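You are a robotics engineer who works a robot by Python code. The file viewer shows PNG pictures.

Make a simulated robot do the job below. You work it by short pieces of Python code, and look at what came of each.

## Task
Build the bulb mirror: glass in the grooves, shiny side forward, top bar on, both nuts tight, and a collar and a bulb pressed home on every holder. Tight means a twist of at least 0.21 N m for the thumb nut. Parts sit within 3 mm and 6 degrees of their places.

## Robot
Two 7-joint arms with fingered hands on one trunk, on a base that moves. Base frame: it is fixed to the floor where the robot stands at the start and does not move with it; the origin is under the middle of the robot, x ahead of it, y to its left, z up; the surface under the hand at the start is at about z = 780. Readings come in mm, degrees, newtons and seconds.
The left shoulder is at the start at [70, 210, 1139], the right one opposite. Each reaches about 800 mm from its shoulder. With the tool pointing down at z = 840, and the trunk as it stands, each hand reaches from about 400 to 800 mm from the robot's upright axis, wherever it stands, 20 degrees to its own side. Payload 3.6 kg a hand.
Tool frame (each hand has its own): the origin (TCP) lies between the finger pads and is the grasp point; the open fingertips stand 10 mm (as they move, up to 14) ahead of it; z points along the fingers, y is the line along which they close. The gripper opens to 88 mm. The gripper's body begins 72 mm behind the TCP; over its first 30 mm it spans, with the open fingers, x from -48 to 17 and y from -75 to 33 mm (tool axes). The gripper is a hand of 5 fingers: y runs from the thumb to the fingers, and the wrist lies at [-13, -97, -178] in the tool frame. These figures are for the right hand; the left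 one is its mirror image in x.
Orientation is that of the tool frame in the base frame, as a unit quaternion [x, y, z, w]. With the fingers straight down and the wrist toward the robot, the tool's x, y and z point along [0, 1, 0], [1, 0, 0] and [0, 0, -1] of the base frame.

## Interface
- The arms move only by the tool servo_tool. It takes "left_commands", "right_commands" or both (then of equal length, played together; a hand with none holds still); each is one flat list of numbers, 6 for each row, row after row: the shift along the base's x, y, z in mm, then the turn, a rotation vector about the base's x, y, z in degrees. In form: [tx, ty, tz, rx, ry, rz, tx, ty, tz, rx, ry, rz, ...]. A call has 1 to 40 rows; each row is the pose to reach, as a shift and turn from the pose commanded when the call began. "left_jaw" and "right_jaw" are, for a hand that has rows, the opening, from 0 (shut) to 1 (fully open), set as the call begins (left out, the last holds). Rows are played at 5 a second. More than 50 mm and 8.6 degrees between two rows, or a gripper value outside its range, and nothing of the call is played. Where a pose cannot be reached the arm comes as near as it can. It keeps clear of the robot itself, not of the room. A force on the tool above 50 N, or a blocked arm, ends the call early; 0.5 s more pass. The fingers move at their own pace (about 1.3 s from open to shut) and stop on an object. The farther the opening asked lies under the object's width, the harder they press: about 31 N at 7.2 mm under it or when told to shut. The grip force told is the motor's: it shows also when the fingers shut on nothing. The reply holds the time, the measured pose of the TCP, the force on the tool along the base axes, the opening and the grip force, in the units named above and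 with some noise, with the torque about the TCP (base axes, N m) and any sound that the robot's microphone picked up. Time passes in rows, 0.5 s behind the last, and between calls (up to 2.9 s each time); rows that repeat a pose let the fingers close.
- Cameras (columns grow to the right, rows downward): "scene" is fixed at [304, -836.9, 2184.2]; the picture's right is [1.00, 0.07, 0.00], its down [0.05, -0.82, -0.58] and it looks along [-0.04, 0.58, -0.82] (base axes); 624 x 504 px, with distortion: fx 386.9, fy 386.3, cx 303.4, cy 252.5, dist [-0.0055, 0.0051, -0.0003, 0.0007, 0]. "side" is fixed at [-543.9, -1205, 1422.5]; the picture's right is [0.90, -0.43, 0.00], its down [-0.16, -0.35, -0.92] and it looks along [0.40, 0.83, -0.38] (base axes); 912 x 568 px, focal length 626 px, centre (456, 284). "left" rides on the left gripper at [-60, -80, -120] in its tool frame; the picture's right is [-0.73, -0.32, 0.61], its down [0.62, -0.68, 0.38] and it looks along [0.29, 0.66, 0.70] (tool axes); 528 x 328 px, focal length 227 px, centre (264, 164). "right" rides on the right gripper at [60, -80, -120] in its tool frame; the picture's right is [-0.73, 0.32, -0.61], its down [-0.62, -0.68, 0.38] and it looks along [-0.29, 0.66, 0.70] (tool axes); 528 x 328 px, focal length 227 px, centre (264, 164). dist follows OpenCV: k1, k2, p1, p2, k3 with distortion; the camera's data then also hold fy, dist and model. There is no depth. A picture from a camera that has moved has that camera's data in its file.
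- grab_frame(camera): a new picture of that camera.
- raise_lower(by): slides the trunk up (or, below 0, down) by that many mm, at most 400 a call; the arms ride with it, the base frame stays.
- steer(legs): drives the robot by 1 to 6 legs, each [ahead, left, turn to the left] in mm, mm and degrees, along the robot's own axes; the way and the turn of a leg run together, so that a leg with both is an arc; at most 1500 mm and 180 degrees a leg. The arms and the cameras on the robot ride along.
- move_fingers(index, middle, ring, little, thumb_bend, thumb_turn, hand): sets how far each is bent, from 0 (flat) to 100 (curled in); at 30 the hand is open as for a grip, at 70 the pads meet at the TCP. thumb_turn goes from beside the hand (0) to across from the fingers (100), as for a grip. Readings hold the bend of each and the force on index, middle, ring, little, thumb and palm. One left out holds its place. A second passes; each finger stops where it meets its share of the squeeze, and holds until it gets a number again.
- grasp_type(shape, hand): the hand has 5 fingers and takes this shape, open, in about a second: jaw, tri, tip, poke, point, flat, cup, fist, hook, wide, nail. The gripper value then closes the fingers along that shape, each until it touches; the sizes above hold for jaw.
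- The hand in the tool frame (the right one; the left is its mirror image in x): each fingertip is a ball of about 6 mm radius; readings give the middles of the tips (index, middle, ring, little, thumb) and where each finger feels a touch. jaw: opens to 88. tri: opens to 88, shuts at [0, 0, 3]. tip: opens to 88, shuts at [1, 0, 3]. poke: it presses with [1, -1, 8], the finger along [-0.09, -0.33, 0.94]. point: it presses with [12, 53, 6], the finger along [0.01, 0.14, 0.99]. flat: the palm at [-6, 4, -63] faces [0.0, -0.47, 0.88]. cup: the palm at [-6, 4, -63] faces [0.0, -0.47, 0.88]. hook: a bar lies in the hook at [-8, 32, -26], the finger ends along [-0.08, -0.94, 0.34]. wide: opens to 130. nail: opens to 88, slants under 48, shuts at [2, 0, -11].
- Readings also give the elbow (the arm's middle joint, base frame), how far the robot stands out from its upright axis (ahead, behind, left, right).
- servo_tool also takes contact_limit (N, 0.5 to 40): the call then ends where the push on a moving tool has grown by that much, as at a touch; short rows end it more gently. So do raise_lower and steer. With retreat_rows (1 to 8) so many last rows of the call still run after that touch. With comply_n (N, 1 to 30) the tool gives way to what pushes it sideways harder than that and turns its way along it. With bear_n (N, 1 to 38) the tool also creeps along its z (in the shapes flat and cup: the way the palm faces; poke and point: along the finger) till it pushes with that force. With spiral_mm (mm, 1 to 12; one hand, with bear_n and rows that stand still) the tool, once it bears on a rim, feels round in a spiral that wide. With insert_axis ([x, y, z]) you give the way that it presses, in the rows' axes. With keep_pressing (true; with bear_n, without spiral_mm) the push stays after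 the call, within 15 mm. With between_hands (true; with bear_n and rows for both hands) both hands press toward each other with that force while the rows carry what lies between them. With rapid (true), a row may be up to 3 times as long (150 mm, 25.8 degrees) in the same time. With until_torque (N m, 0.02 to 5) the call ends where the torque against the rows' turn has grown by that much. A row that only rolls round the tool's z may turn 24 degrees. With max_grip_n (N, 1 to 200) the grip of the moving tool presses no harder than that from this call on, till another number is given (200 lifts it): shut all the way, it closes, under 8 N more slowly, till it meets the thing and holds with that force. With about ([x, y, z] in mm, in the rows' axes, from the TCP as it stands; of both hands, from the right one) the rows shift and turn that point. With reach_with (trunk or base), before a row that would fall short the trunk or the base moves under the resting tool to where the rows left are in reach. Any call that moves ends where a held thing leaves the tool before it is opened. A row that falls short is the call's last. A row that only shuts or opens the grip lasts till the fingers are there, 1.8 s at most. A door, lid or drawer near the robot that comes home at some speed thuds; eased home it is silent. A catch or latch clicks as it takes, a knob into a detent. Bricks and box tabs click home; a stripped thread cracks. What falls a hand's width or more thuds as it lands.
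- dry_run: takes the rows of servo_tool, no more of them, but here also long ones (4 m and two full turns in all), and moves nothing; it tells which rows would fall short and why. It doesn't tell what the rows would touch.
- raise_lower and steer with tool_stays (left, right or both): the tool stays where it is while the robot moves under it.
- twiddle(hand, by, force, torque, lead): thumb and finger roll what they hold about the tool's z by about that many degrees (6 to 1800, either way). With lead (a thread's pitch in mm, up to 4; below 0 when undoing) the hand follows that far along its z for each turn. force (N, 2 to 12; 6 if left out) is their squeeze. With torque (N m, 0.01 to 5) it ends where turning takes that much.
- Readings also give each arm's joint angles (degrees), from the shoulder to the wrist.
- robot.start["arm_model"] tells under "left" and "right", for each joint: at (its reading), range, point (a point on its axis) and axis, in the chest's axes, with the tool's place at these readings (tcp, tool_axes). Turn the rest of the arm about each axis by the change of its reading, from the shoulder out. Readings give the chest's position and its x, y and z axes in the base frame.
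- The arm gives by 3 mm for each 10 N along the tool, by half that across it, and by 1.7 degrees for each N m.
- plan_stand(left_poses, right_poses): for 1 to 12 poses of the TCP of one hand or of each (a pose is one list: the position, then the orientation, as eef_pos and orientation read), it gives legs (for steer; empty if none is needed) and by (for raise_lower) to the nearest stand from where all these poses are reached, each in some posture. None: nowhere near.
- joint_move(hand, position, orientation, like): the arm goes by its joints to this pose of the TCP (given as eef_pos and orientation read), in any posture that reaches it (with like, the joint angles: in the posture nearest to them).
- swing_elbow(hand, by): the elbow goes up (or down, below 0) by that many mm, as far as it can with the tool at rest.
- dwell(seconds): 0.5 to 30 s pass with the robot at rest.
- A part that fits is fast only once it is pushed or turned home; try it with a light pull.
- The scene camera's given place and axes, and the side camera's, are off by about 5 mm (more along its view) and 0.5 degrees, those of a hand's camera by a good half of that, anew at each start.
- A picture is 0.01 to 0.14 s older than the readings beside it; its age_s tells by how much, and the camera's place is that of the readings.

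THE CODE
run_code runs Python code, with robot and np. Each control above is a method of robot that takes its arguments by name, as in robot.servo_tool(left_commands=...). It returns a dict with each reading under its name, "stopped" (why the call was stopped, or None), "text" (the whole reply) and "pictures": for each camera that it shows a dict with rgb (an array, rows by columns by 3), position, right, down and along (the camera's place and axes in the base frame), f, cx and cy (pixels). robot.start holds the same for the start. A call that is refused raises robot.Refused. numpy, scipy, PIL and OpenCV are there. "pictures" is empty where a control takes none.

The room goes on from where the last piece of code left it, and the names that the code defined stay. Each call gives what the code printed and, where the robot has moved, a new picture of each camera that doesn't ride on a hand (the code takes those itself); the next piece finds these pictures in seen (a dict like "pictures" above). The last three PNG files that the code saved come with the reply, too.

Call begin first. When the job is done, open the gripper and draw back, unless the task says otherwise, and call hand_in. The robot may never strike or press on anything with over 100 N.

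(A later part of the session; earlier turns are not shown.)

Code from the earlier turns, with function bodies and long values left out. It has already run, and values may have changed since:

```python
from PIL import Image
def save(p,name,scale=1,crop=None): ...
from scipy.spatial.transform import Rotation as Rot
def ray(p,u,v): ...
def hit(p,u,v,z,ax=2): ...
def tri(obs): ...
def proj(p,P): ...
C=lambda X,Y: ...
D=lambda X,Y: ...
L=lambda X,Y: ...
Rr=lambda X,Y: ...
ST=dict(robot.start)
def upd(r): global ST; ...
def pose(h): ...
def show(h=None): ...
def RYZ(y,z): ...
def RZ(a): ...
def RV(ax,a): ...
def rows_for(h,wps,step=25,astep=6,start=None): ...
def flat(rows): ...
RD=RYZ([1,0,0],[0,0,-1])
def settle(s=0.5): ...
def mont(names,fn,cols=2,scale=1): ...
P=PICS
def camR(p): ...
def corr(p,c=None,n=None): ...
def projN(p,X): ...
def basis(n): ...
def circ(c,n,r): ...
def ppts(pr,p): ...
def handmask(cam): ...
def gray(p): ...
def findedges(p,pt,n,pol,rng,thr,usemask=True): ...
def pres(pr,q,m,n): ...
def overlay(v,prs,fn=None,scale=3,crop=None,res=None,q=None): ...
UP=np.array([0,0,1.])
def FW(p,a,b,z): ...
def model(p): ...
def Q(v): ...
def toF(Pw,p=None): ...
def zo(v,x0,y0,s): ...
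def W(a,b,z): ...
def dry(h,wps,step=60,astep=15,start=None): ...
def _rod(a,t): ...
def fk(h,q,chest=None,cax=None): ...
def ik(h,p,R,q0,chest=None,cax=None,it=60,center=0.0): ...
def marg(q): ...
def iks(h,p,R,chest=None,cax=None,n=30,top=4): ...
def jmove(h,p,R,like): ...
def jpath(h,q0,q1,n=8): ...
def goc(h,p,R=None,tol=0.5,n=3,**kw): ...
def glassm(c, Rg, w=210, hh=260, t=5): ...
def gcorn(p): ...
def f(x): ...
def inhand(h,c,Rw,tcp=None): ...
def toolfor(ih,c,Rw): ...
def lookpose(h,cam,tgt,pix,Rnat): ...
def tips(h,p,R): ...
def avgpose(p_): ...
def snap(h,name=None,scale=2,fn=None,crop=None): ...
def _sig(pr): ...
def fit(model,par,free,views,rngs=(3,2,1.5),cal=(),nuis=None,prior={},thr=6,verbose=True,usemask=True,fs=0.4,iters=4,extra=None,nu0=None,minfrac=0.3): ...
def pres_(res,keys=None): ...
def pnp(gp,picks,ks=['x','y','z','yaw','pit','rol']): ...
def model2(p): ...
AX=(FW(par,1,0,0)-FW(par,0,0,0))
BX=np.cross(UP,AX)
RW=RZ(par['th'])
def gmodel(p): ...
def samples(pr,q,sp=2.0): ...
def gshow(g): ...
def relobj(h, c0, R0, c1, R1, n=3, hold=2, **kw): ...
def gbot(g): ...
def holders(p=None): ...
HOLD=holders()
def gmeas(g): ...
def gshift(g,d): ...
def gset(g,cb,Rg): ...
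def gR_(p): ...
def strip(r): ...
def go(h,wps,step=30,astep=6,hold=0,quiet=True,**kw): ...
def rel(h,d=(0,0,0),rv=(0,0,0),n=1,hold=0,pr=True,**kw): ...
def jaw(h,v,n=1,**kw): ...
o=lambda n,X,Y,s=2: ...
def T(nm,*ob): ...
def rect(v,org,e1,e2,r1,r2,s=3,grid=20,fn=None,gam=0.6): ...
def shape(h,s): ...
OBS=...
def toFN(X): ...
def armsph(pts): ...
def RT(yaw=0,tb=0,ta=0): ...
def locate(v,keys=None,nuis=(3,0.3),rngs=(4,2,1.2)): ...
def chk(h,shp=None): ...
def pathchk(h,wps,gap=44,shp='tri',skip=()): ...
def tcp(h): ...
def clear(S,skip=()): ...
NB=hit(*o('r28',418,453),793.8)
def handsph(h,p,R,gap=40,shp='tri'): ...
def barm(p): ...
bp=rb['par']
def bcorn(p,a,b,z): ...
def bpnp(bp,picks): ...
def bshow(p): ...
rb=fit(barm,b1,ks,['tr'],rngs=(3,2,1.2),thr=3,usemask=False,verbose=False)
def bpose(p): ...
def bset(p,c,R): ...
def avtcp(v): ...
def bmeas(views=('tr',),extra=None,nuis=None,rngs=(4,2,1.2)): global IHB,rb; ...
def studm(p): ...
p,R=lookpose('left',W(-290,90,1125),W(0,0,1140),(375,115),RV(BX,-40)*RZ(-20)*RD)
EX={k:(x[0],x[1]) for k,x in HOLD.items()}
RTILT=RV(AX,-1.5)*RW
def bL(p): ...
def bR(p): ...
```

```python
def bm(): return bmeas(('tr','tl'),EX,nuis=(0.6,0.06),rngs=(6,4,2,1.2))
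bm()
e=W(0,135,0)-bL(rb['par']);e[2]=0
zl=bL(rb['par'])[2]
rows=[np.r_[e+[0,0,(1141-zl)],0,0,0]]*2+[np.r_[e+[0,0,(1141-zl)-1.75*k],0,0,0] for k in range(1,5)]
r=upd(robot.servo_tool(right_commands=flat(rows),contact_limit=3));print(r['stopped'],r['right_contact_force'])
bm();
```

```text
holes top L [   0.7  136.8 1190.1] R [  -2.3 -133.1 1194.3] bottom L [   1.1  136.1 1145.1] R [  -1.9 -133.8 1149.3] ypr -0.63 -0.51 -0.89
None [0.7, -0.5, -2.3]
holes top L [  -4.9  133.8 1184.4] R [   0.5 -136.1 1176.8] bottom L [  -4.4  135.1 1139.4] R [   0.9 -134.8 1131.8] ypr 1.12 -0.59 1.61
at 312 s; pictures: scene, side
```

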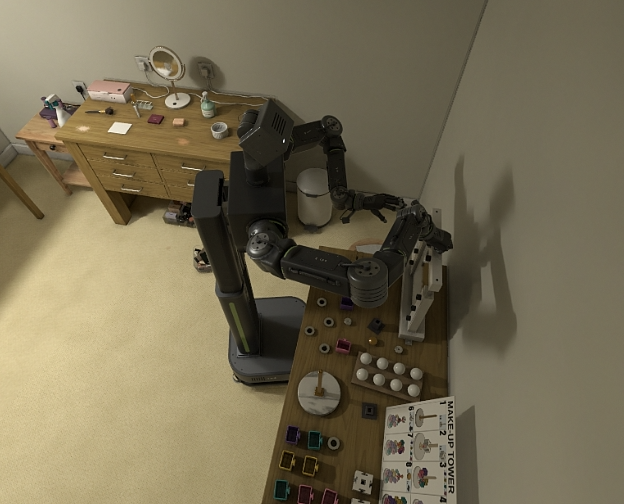

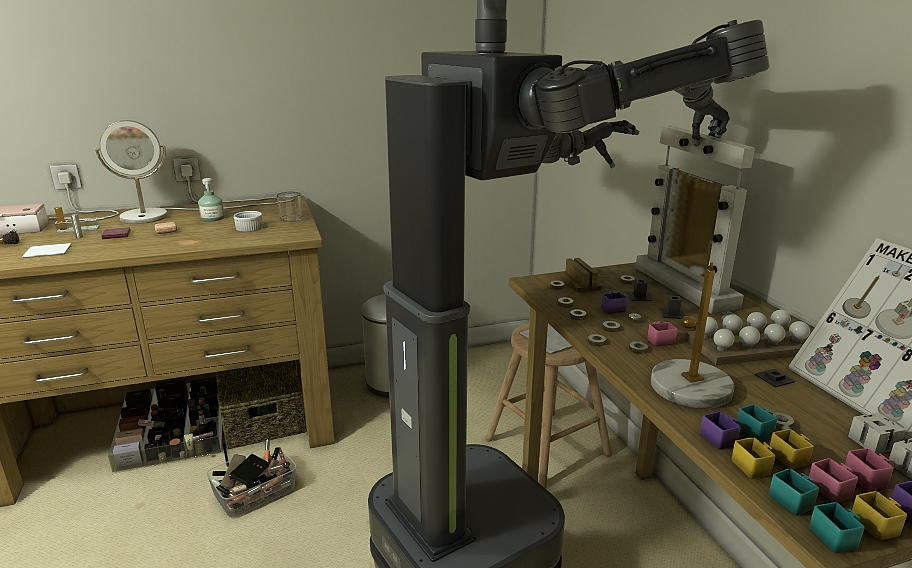

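```python
for i in range(4):
    L_=toF(bL(rb['par']))
    if L_[2]<1137: break
    rel('right',AX*np.clip(-L_[0]*0.5,-1.5,1.5),np.array([0,0,np.clip(L_[0]*0.15,-0.6,0.6)]),n=3,hold=2,pr=False);bm()
print(ST['right_contact_force'],ST['right_ft_torque'])
overlay('tl',{},'b.png',3,(170,0,528,328));
```

```text
holes top L [   0.1  135.  1179.7] R [   0.4 -135.  1181.1] bottom L [   0.4  134.7 1134.7] R [   0.6 -135.3 1136.1] ypr 0.06 -0.32 -0.30
[-0.3, 1.3, -3.0] [0.01, -0.02, 0.0]
at 313 s; pictures: scene, side, b.png
```

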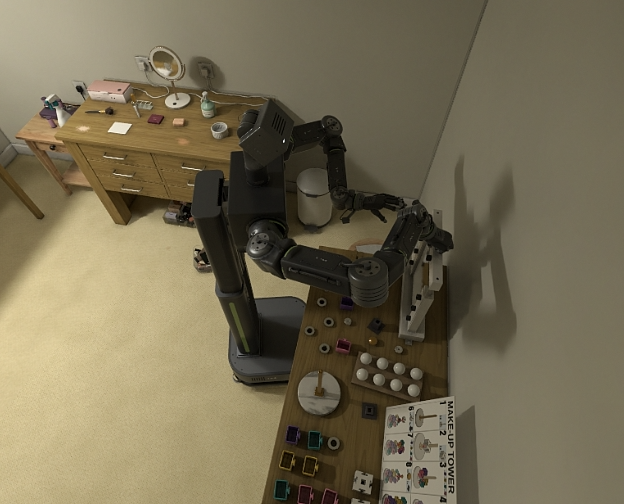

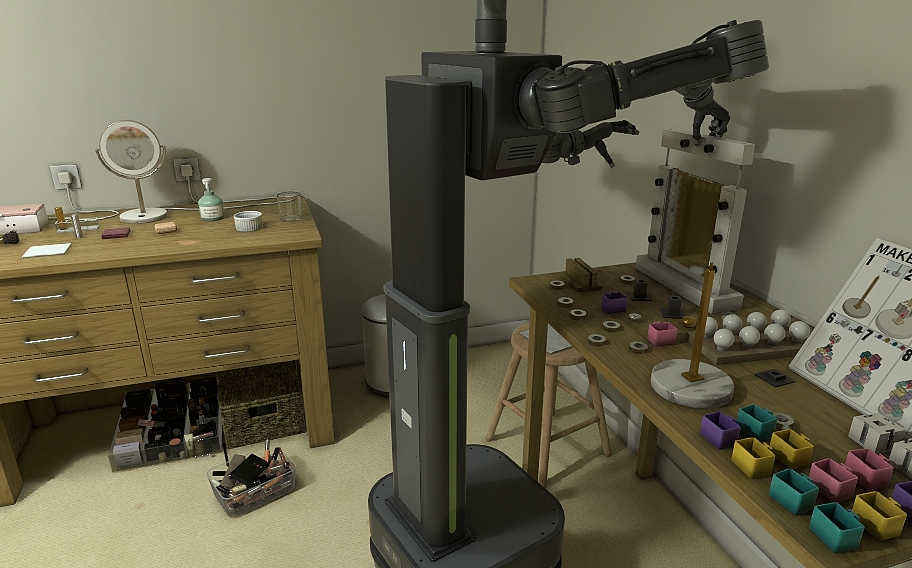

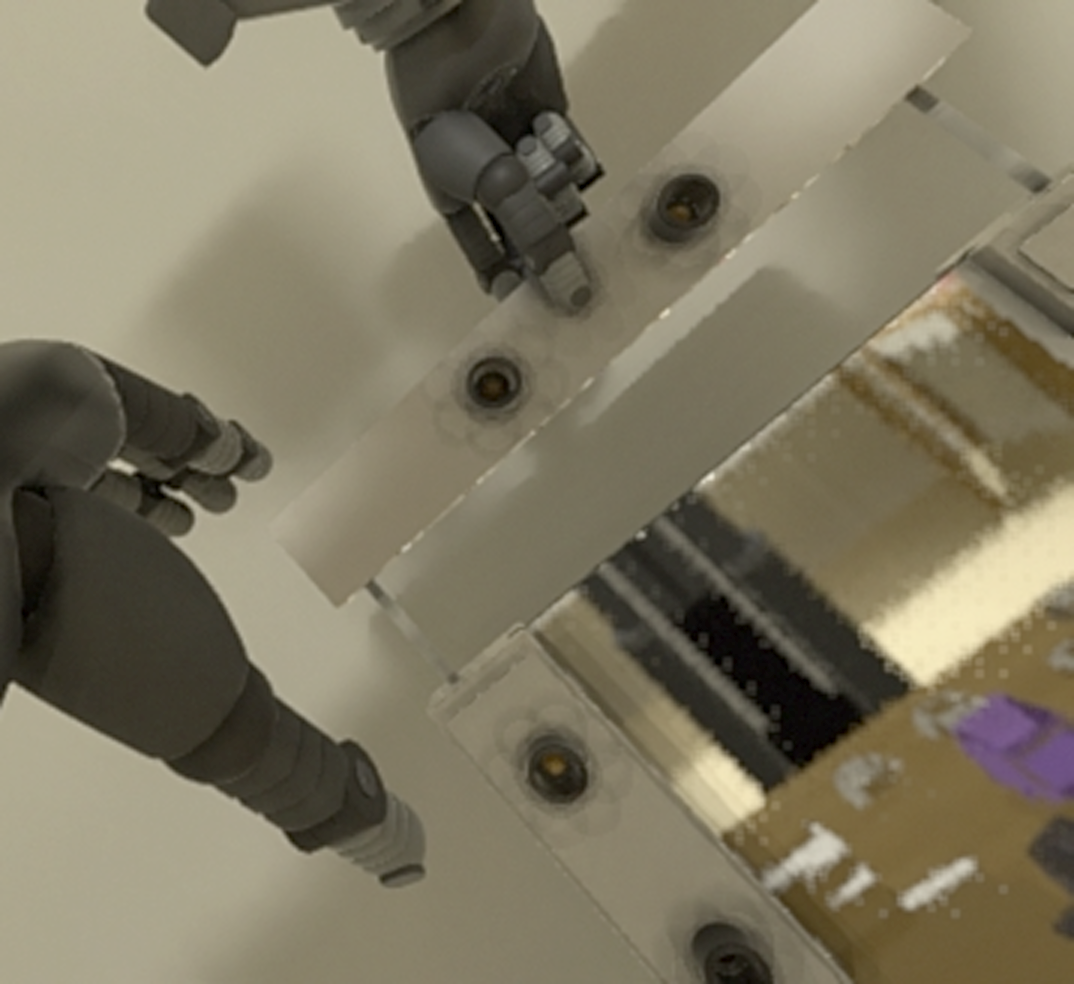

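```python
r=rel('right',np.array([0,0,-25])-AX*0.3,n=10,hold=1,contact_limit=4);bm()
if not r['stopped']:
    r=rel('right',(0,0,-34),n=20,hold=2,contact_limit=4.5);bm()
overlay('tr',{},'a.png',2);
```

```text
pF [   0.1   -0.9 1143.9] F [0.5, 0.5, -2.9] T [-0.03, -0.04, 0.02] gap 20.1 ff [7.4, 6.5, 0.1, 0.0, 13.8, 0.0] |  []
holes top L [  -0.7  135.4 1152.5] R [  -1.1 -134.5 1159.9] bottom L [  -0.4  134.2 1107.6] R [  -0.8 -135.7 1114.9] ypr -0.09 -0.39 -1.57
pF [  -0.6   -1.9 1114. ] F [0.5, 0.5, 0.4] T [-0.01, 0.0, 0.02] gap 21.2 ff [7.4, 7.4, 0.0, 0.1, 14.9, 0.0] | stopped in row 21 (right hand): the force on the tool changed by as mu []
holes top L [  -0.8  134.9 1126.2] R [  -0.8 -135.1 1126.5] bottom L [  -0.7  134.9 1081.2] R [  -0.7 -135.1 1081.5] ypr -0.01 -0.12 -0.05
at 320 s; pictures: scene, side, a.png
```

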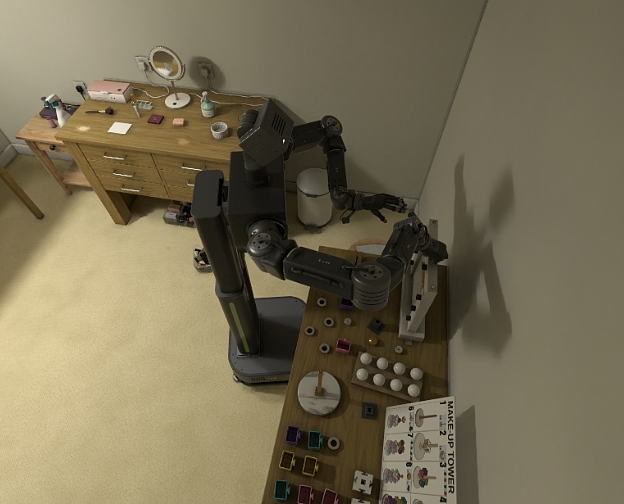

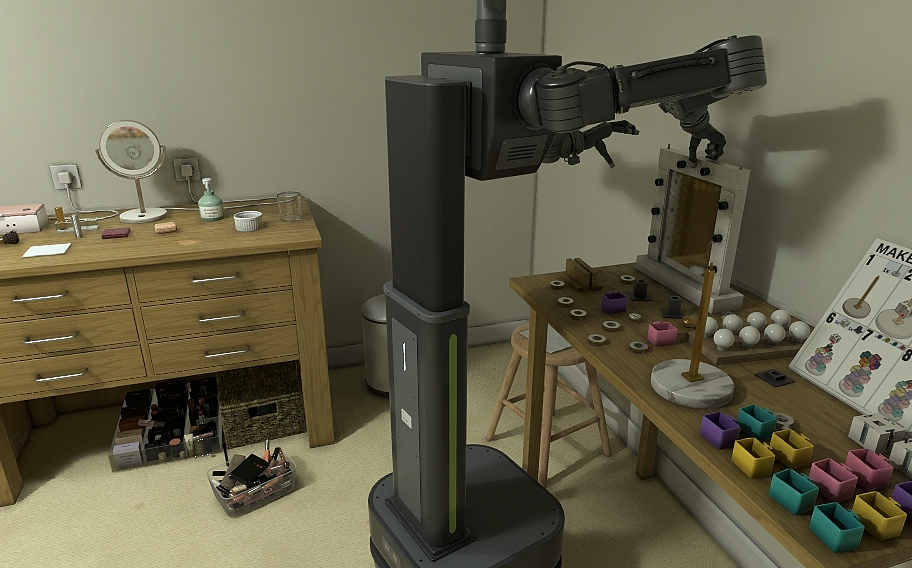

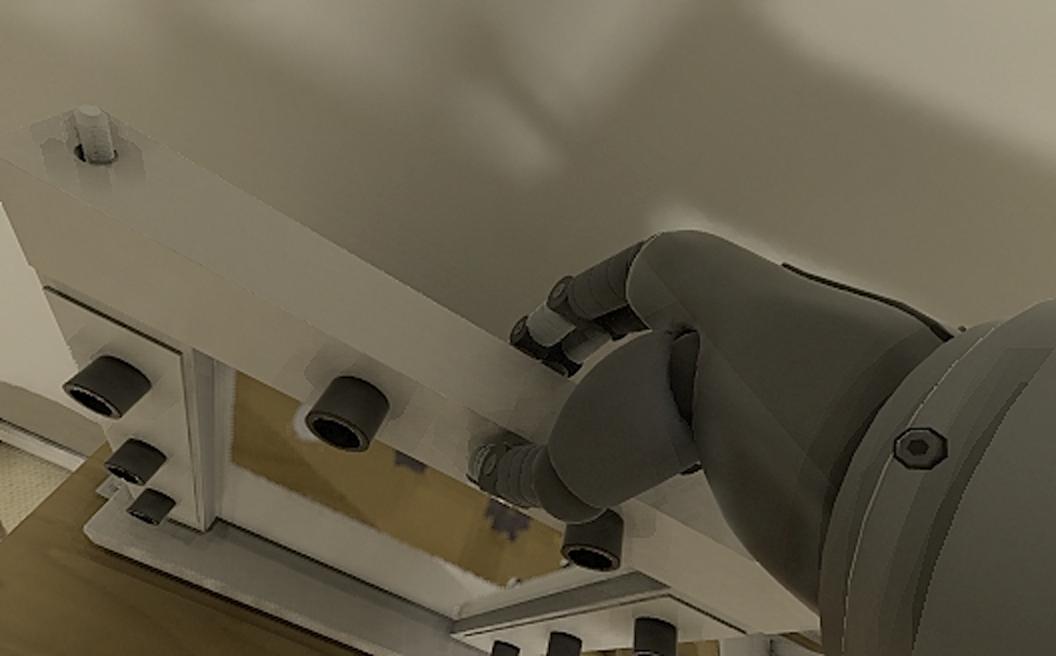

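```python
rel('right',AX*0.5+np.array([0,0,-0.5]),hold=1,pr=False)
jaw('right',0.55,n=2)
rel('right',(0,0,60),n=5,pr=False)
OBS['bar']=([-30,-150,1080],[15,150,1127])
go('left',[(W(-230,300,1150),None)])
go('right',(W(-90,-215,1200),RT(0)));shape('right','tip')
wps=[(W(-80,-216,1000),RT(0)),(W(-45,-216,880),None)]
pathchk('right',wps+[(W(-36.7,-216,792),None)],gap=42,shp='tip')
go('right',wps,jaw=0.48,step=25);chk('right');settle();snap('right','r34',3,'a.png',(60,80,400,328));
```

```text
jaw 0.55 gap 48.6 grip 0.1 F [0.13, 0.12, 0.16] T [0.01, 0.01, -0.01] tips [[7.0, 30.3, 2.9], [-7.0, 29.5, 2.9], [-21.2, -5.7, -47.7], [-29.8, -6.6, -51.7], [0.1, -31.0, 3.2]] ff [0.1, 0.0, 0.0, 0.1, 0.0, 0.0] touch None None []
tip 83.6 [[1.0, 49.3, 1.7], [-7.9, -3.6, -35.8], [-21.2, -5.7, -47.7], [-29.8, -6.6, -51.7], [-0.6, -50.1, 1.1]] []
path hand (2, 'table', 20, [-37.0, -216.0, 792.0]) arm (72, 'rod', 9) margin 5 q end [  60.   50. -111.   80.   16.  -36.  102.]
right pF [ -43.9 -216.9  879.2] q [  78.   59. -122.   99.   24.  -44.   99.] elbF [-266. -408. 1251.] arm [('bar', (88, 14)), ('holdR', (94, 14))] hand [('postR', (48, 11)), ('holdR', (62, 11)), ('fbase', (69, 20))]
at 334 s; pictures: scene, side, a.png
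```

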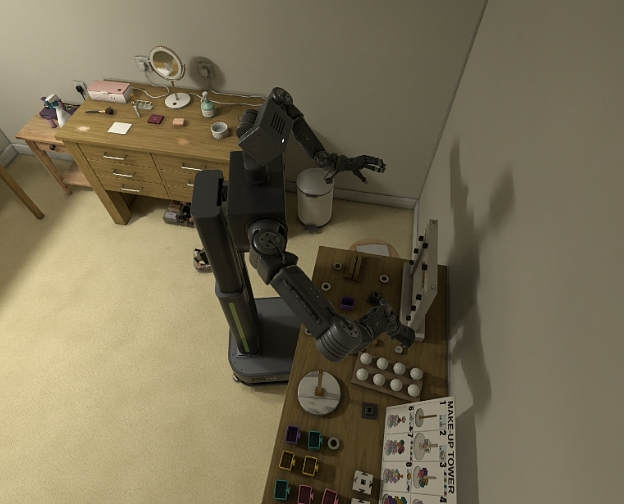

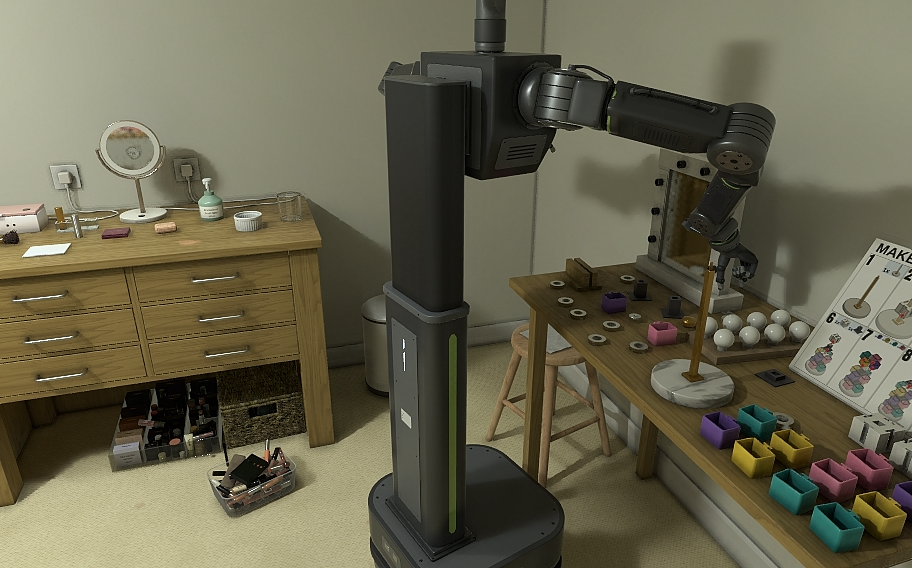

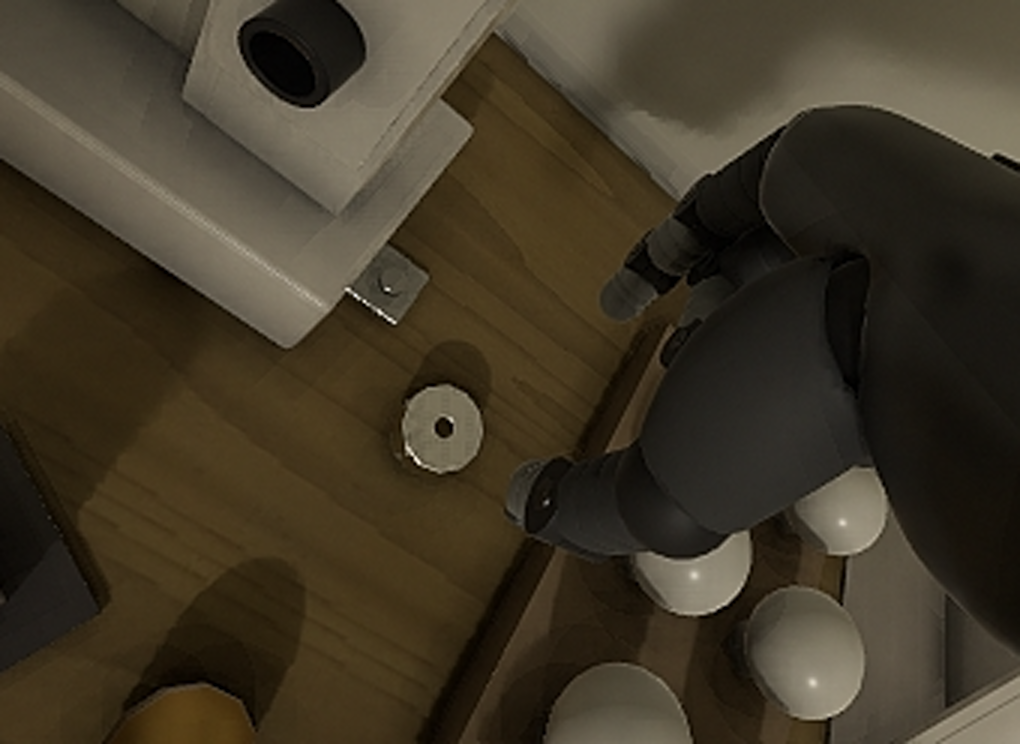

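```python
np.set_printoptions(precision=2)
def nutm(p):
    c=np.array([p['x'],p['y'],p['z']]);a=np.radians(p['ph']+30*np.arange(12))
    V=c+p['R']*np.c_[np.cos(a),np.sin(a),0*a]
    d={'e%d'%i:(('line',[V[i],V[(i+1)%12]]),0) for i in range(12)}
    d={'o':(('hull',V),1),'h':(('circ',c,UP,p['r']),-1)};return d
def nutfit(v,c0):
    best=None
    for ph in(0,7.5,15,22.5):
        rr=fit(nutm,dict(x=c0[0],y=c0[1],z=793.8,R=14.4,r=3,ph=ph),['x','y','R','r','ph'],[v],rngs=(3,1.5),verbose=False,usemask=False,fs=0.2)
        e=np.mean(np.abs(np.concatenate(rr['rs'])))
        if best is None or e<best[0]: best=(e,rr)
    pres_(best[1]);return best[1]
rr=nutfit('r34',NB);n_=rr['par'];u=projN(Q('r34'),NB)[0].astype(int)
overlay('r34',nutm(n_),'a.png',12,(u[0]-25,u[1]-25,u[0]+25,u[1]+25),res=rr);print(toF([n_['x'],n_['y'],0]))
```

```text
{'x': (603.67, 0.1), 'y': (-282.48, 0.09), 'R': (13.69, 1.52), 'r': (3.22, 0.15), 'ph': (33.01, 98.86)}
[ -36.68 -217.22    0.  ]
at 334 s; pictures: a.png
```

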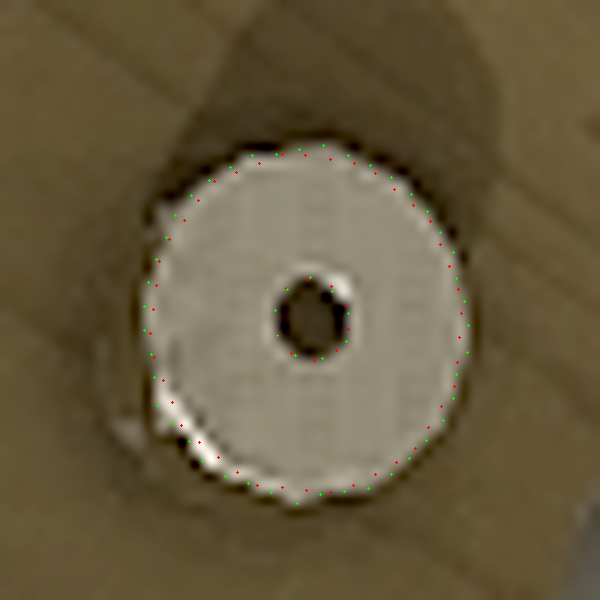

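```python
np.set_printoptions(precision=1)
def nutm(p):
    c=np.array([p['x'],p['y'],p['z']]);return {'o':(('circ',c,UP,p['R']),0),'h':(('circ',c,UP,p['r']),0)}
NB=np.array([n_['x'],n_['y'],793.8])
go('right',(NB+[0,0,25],RT(0)),step=15,hold=1);snap('right','tr')
rr=fit(nutm,dict(x=NB[0],y=NB[1],z=793.8,R=14.1,r=3.2),['x','y'],['tr'],rngs=(3,1.5),verbose=False,usemask=False);c=np.array([rr['par']['x'],rr['par']['y'],791.8]);print(toF(c))
d=c-avtcp('tr')[0];print(d)
rel('right',[d[0],d[1],-8],n=2,pr=False)
r=rel('right',(0,0,d[2]+8),n=6,hold=1,contact_limit=3)
jaw('right',0.0,n=3,max_grip_n=8)
rel('right',(0,0,60),n=7,hold=1);snap('right','r35',5,'a.png',(190,140,340,280));
```

```text
[ -36.4 -216.   791.8]
[  0.7   0.2 -27.7]
pF [ -37.3 -215.4  792. ] F [0.3, -0.6, 1.2] T [-0.02, 0.02, 0.0] gap 41.5 ff [0.0, 0.0, 0.1, 0.0, 0.0, 0.0] |  []
jaw 0.0 gap 20.7 grip 7.7 F [0.15, -0.16, 0.1] T [0.03, 0.06, 0.01] tips [[0.5, 17.4, 5.0], [-7.0, -3.0, -45.7], [-19.9, -5.9, -50.9], [-30.0, -7.0, -56.1], [0.5, -18.3, 3.1]] ff [7.4, 0.0, 0.0, 0.0, 7.4, 0.0] touch [[0.4, 14.3, 4.5], None, None, None, [0.8, -13.6, 3.6]] None []
pF [ -36.  -216.8  850.4] F [0.1, -0.8, 0.1] T [-0.02, 0.02, 0.01] gap 20.8 ff [7.2, 0.0, 0.1, 0.0, 7.3, 0.0] |  []
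at 342 s; pictures: scene, side, a.png
```

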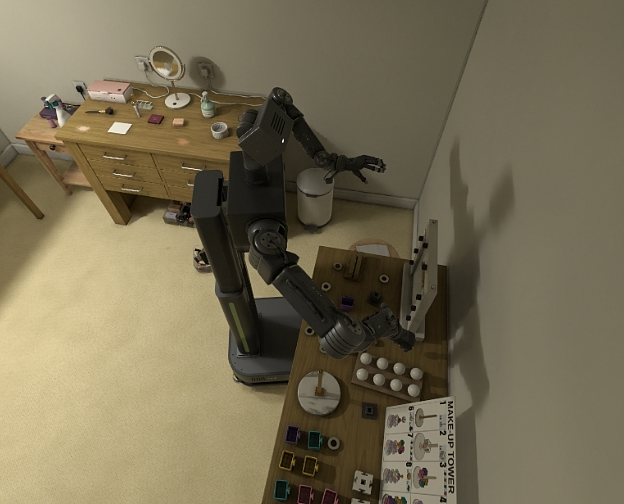

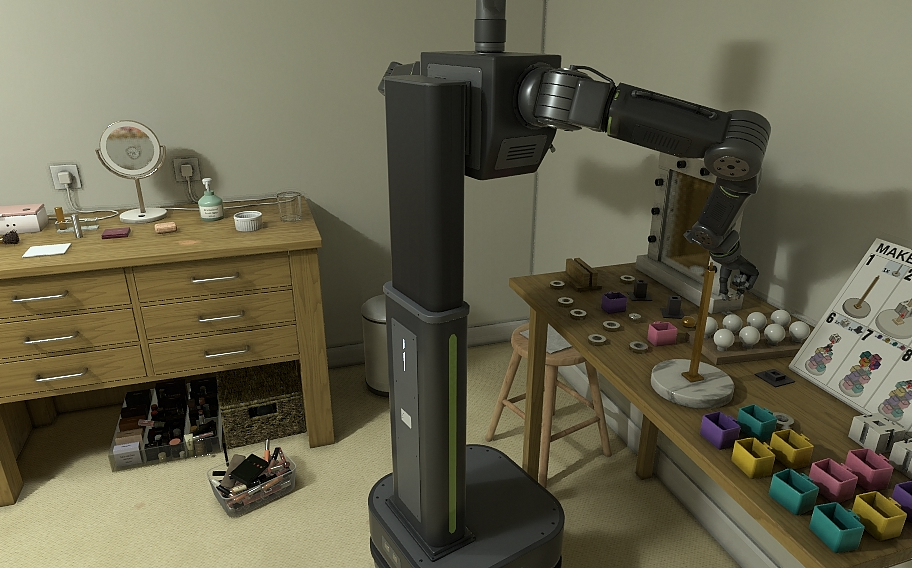

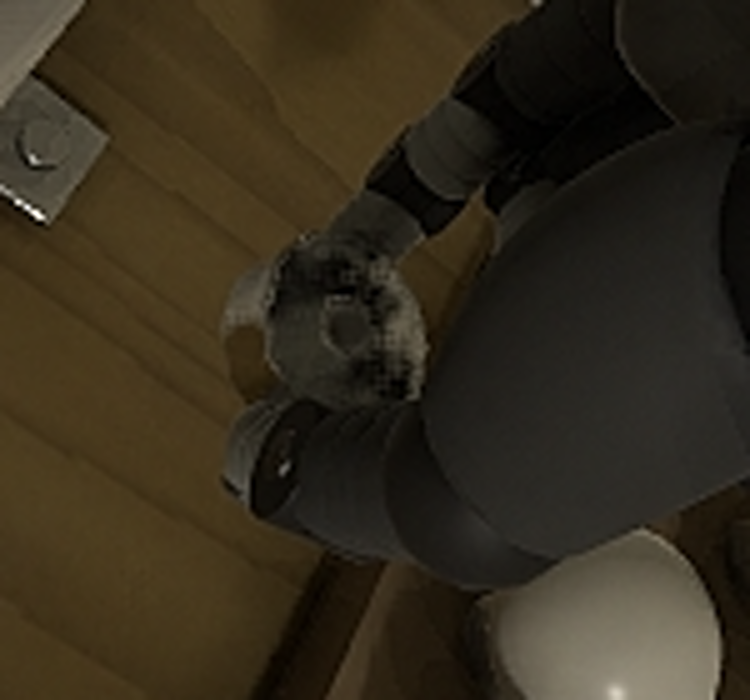

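```python
def toolhit(v,u,vv,zt):
    q=Q(v);o_,d=ray(q,u,vv);tp,tR=avtcp(v);o_=tR.inv().apply(o_-tp);d=tR.inv().apply(d);return o_+d*(zt-o_[2])/d[2]
print(toolhit('r35',259.6,205.4,-2))
wps=[(W(-80,-216,1000),RT(0)),(W(-80,-200,1190),None),(W(0,-135,1190),None),(W(0,-135,1165),None)]
pathchk('right',wps,gap=28,shp='tip');go('right',wps,step=22,hold=1);chk('right')
p,R=lookpose('left',W(-225,0,1150),W(0,-135,1140),(390,130),RV(BX,-35)*RZ(-25)*RD)
pathchk('left',[(p,R)],gap=88,shp='jaw');dry('left',[(p,R)]);print(toF(p))
```

```text
[-0.6  0.5 -2. ]
path hand (21, 'studR', 20, [-0.0, -135.0, 1165.0]) arm (88, 'bar', 14) margin 2 q end [ 117.   54. -118.  105.   68.  -66.   72.]
right pF [  -0.4 -133.8 1164.6] q [ 114.   55. -113.  106.   67.  -69.   72.] elbF [-256. -390. 1374.] arm [('studR', (177, 14)), ('bar', (179, 14))] hand [('studR', (19, 20)), ('bar', (29, 20)), ('postR', (75, 20))]
path hand (55, 'bar', 17, [-69.0, 4.0, 1157.0]) arm (178, 'bar', 14) margin 6 q end [ 71.  23. -93. 109. -30. -52.  95.]
6 ['every row is in reach']
[ -69.1    4.4 1156.8]
at 347 s; pictures: scene, side
```

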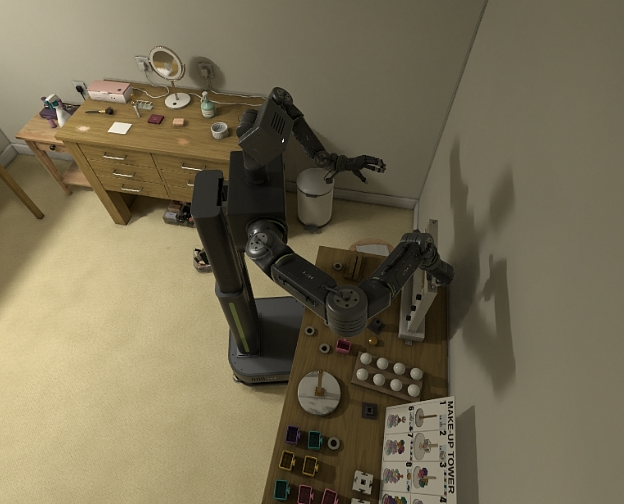

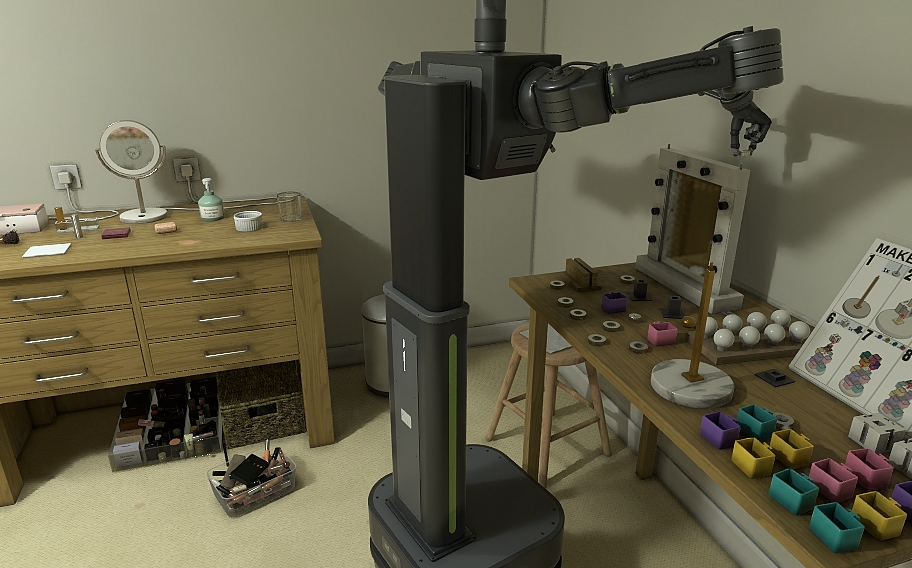

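```python
go('left',[(p,R)],step=25);chk('left');settle();snap('left','tl');snap('right','tr')
def nutc(p):
    c=np.array([p['x'],p['y'],p['z']]);n=Rot.from_euler('xy',[p['rx'],p['ry']],degrees=True).apply(UP)
    return {'n':(('cyl',c,c-n*p['H'],p['R']),0),'h':(('circ',c,n,3.2),0,lambda v,q:v=='tr')}
tp,tR=avtcp('tr');c=tp+tR.apply([-0.6,0.5,-2]);npar=dict(x=c[0],y=c[1],z=c[2],rx=0,ry=0,H=13.8,R=14.1);print(toF(c))
STUD={'st'+nm:(('cyl',W(0,s*135,1127),W(0,s*135,1138),2.9),0) for s,nm in((1,'L'),(-1,'R'))}
def two(prs,X,fn='a.png',s=6,w=45,res=None):
    ims=[]
    for v in('tr','tl'):
        u=projN(Q(v),X)[0].astype(int);u=np.clip(u,w,[528-w,328-w]);ims.append(overlay(v,prs,None,s,(u[0]-w,u[1]-w,u[0]+w,u[1]+w),res=res))
    Image.fromarray(np.hstack(ims)).save(fn)
two({**nutc(npar),**STUD},W(0,-135,1150))
```

```text
left pF [ -69.4    5.1 1154.4] q [  78.   22. -102.  110.  -30.  -56.  104.] elbF [-359.  354. 1236.] arm [('bar', (179, 14)), ('postL', (205, 14))] hand [('bar', (55, 17)), ('glass', (87, 17)), ('postL', (110, 17))]
[   0.6 -136.2 1168. ]
at 352 s; pictures: scene, side, a.png
```

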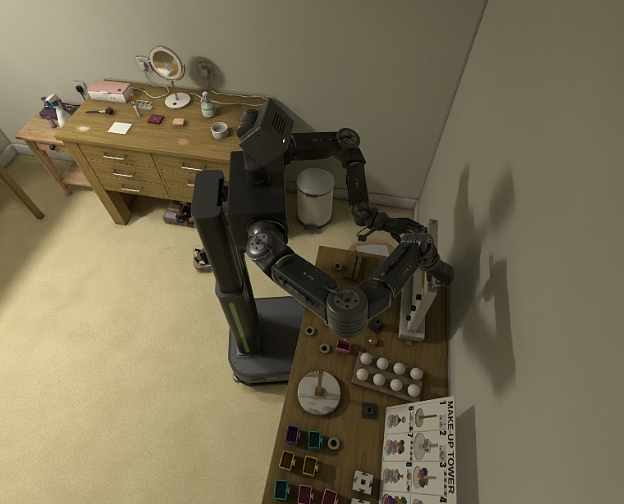

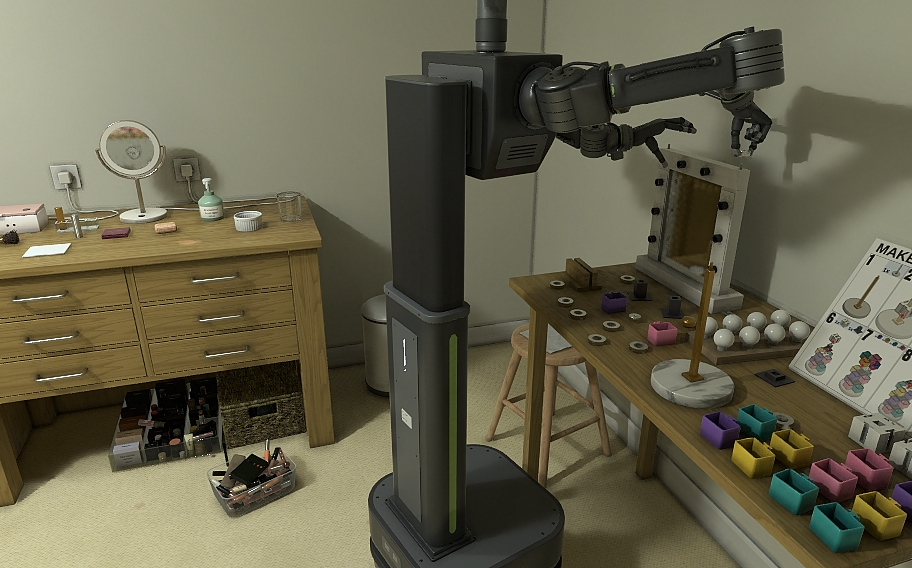

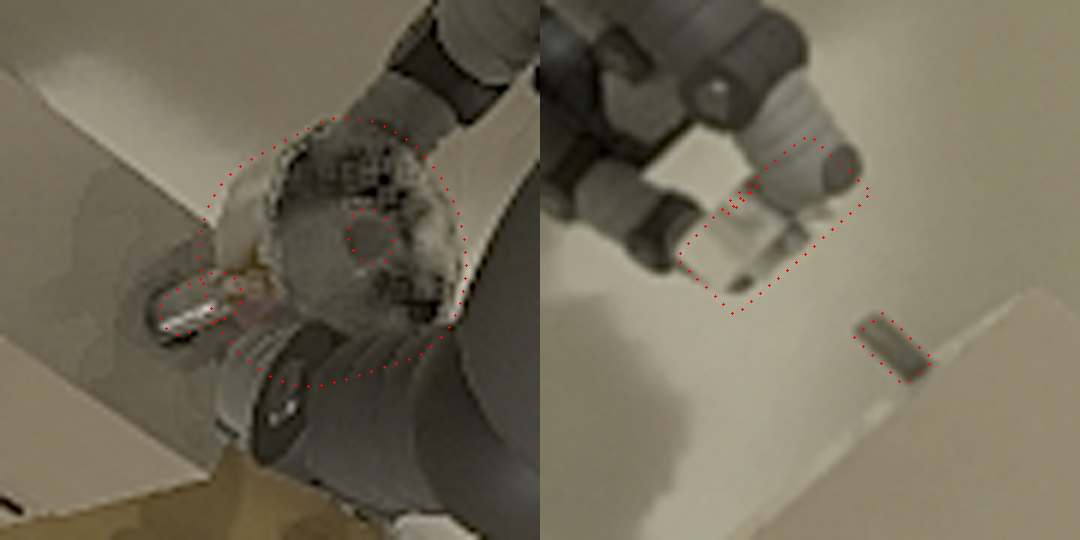

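```python
np.set_printoptions(precision=2)
bpF=bset(bp,W(-0.3,0,1126.2),RW)
FIX={**{k:(x[0],x[1]) for k,x in HOLD.items()},**STUD,**{k:x for k,x in barm(bpF).items() if k in('bhL','bhR')}}
def fingerfree(v,q,pt,n,rad=9):
    tp,tR=avtcp('tr');T_=P['tr']['tips'];ok=np.ones(len(pt),bool)
    for i in(0,4):
        for off,r_ in(([0,0,0],6.5),([0,4 if i==0 else -4,-7],7),([0,8 if i==0 else -8,-15],8)):
            X=tp+tR.apply(T_[i]+off);u=projN(q,X)[0];dd=(X-q['position'])@q['along']
            if i==4 or v=='tl': ok&=np.linalg.norm(pt-u,axis=1)>(r_+0.5)*227/dd
    return ok
def nutc(p):
    c=np.array([p['x'],p['y'],p['z']]);n=Rot.from_euler('xy',[p['rx'],p['ry']],degrees=True).apply(UP)
    return {**FIX,'n':(('cyl',c,c-n*p['H'],p['R']),0,None,fingerfree),'t':(('circ',c,n,p['R']),0,lambda v,q:v=='tr',fingerfree),'h':(('circ',c,n,3.2),0,lambda v,q:v=='tr')}
def nshow(p):
    c=np.array([p['x'],p['y'],p['z']]);n=Rot.from_euler('xy',[p['rx'],p['ry']],degrees=True).apply(UP);print('top',toF(c),'bottom',toF(c-n*p['H']),'tilt',round(p['rx'],1),round(p['ry'],1));return c-n*p['H']
npar.update(H=12,R=13.5)
rr=fit(nutc,npar,['x','y','z','rx','ry','H','R'],['tr','tl'],rngs=(2,1.5,1.2),nuis=(0.6,0.06),usemask=False,thr=4,prior={'rx':(0,3),'ry':(0,3),'H':(12.5,1)},minfrac=0.2);pres_(rr);nshow(rr['par']);print(rr['nu'])
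two(nutc(rr['par']),W(0,-135,1155),res=rr,s=8,w=36)
```

```text
rng 2 n 416 med 0.355
rng 1.5 n 406 med 0.304
rng 1.2 n 398 med 0.294
{'x': (650.72, 0.32), 'y': (-208.12, 0.34), 'z': (1168.11, 0.39), 'rx': (3.25, 0.92), 'ry': (1.1, 1.07), 'H': (11.46, 0.45), 'R': (14.0, 0.16)}
top [   0.22 -137.34 1168.11] bottom [  -0.09 -136.72 1156.67] tilt 3.3 1.1
{'tr': array([ 0.29, -0.51, -0.12,  0.04,  0.  , -0.04]), 'tl': array([ 0.89, -0.31,  0.08,  0.04, -0.01, -0.01])}
at 352 s; pictures: a.png
```

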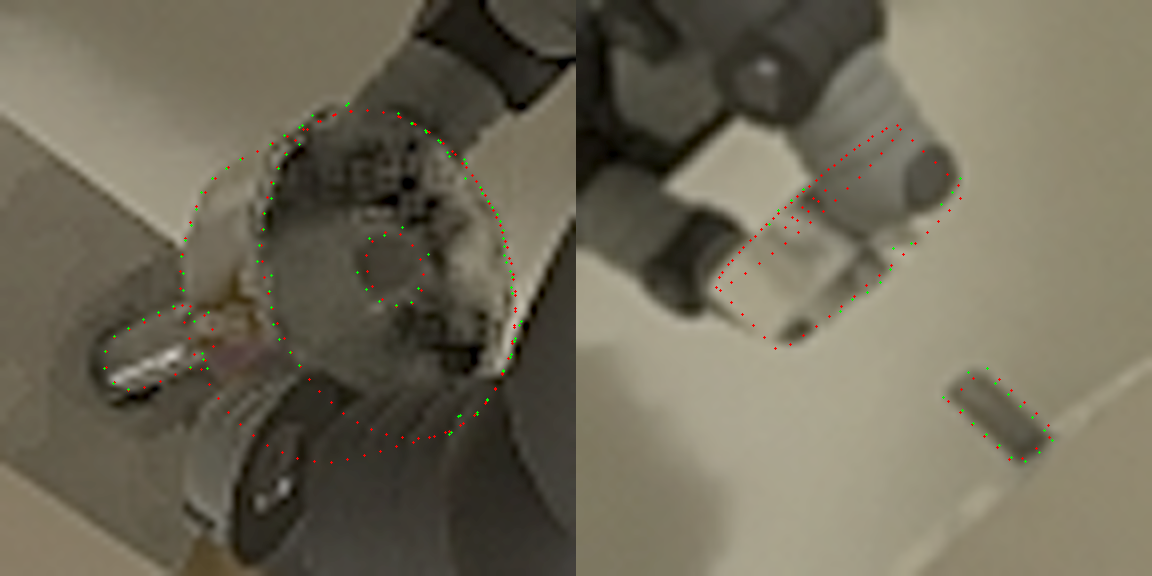

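```python
npar=dict(rr['par'],H=12,R=14)
def nmeas(d):
    global npar,rr
    npar=dict(npar,x=npar['x']+d[0],y=npar['y']+d[1],z=npar['z']+d[2])
    snap('left','tl');snap('right','tr')
    rr=fit(nutc,npar,['x','y','z','rx','ry'],['tr','tl'],rngs=(2,1.5,1.2),nuis=(0.6,0.06),usemask=False,thr=4,prior={'rx':(0,2),'ry':(0,2)},minfrac=0.2,verbose=False);npar=rr['par'];return nshow(npar)
d=W(0,-135,1141.5)-nshow(npar);rel('right',d,n=5,hold=2,pr=False);nb_=nmeas(d)
two(nutc(npar),W(0,-135,1145),res=rr,s=8,w=36);two({},W(0,-135,1145),fn='b.png',s=8,w=36)
```

```text
top [   0.22 -137.34 1168.11] bottom [  -0.1  -136.69 1156.13] tilt 3.3 1.1
top [  -0.34 -134.88 1153.19] bottom [  -0.7  -134.37 1141.21] tilt 2.6 1.4
at 354 s; pictures: scene, side, a.png, b.png
```

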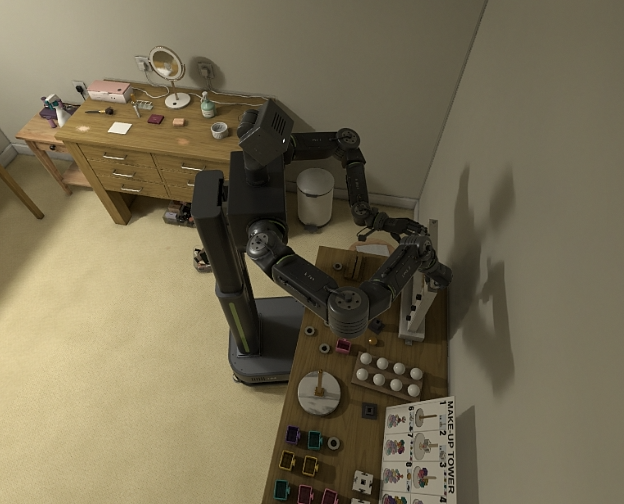

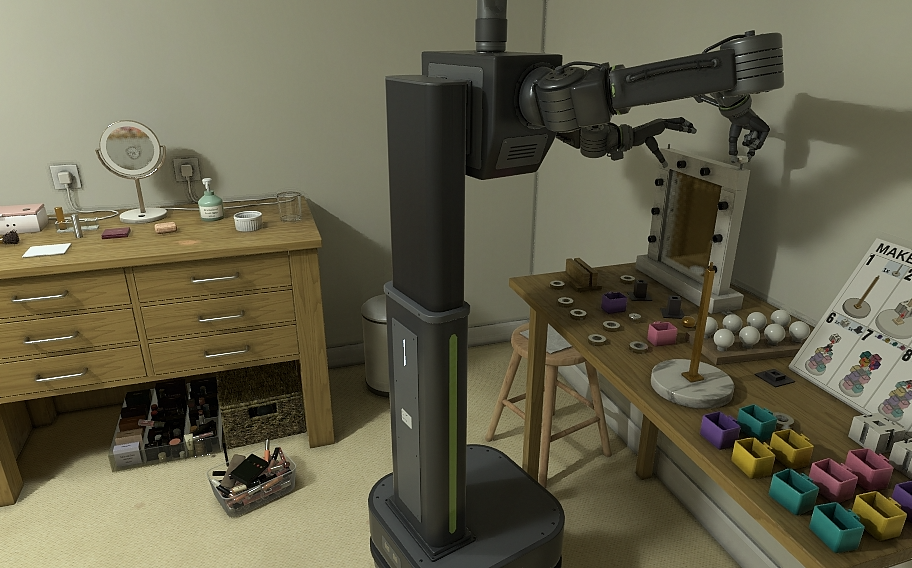

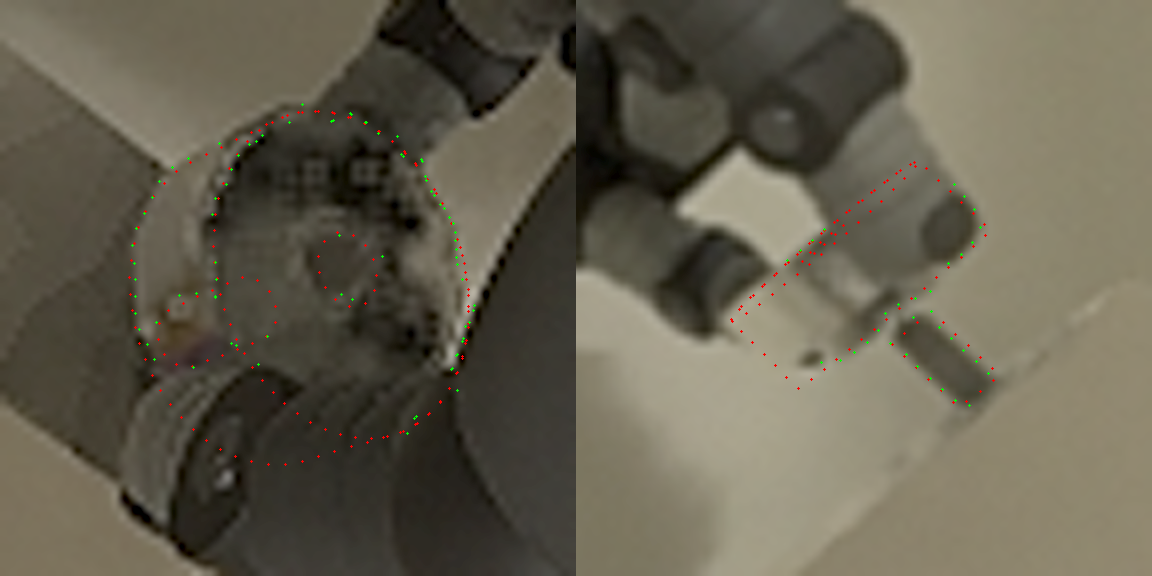

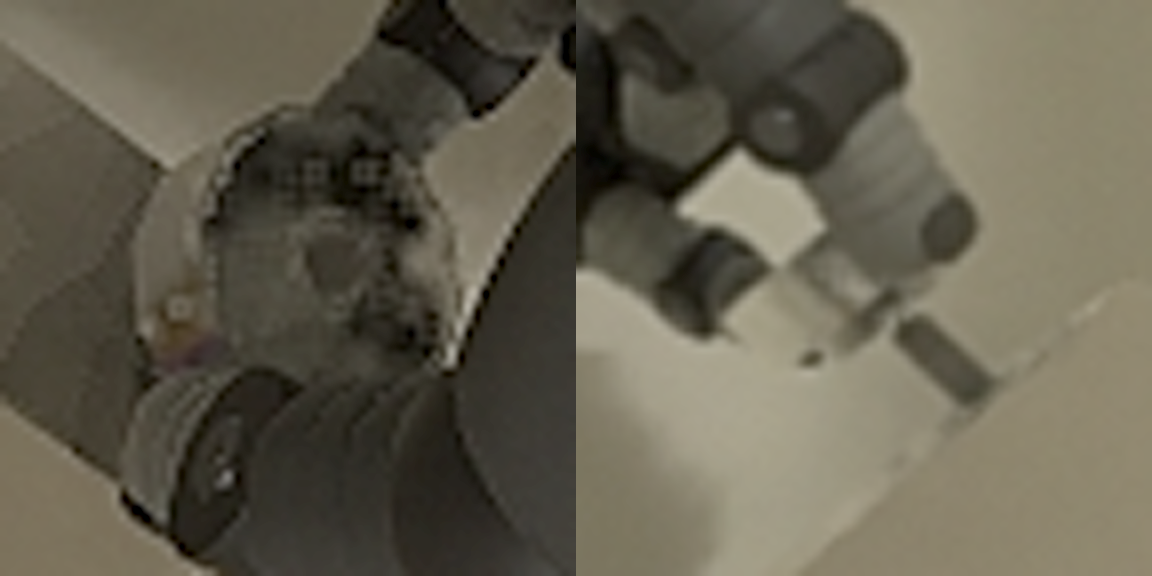

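```python
rel('right',AX*0.5-BX*0.6,hold=1,pr=False);z0=tcp('right')[2]
r=rel('right',(0,0,-10),n=12,contact_limit=2.5)
r=settle(0.5);print(r['right_mean force'],r['right_ft_torque'],r['right_touch'])
nmeas([0,0,tcp('right')[2]-z0]);two({},W(0,-135,1145),fn='b.png',s=8,w=36)
```

```text
pF [  -0.25 -133.95 1141.2 ] F [0.2, -1.4, 0.6] T [0.06, -0.05, 0.02] gap 21.9 ff [8.0, 0.1, 0.0, 0.0, 7.5, 0.0] |  []
[0.45, -1.91, -0.48] [-0.03, 0.02, -0.03] [[-0.6, 13.3, 3.3], None, None, None, [0.0, -14.4, 3.2]]
top [   0.39 -135.79 1143.41] bottom [   0.63 -135.9  1131.41] tilt -0.6 -1.0
at 358 s; pictures: scene, side, b.png
```

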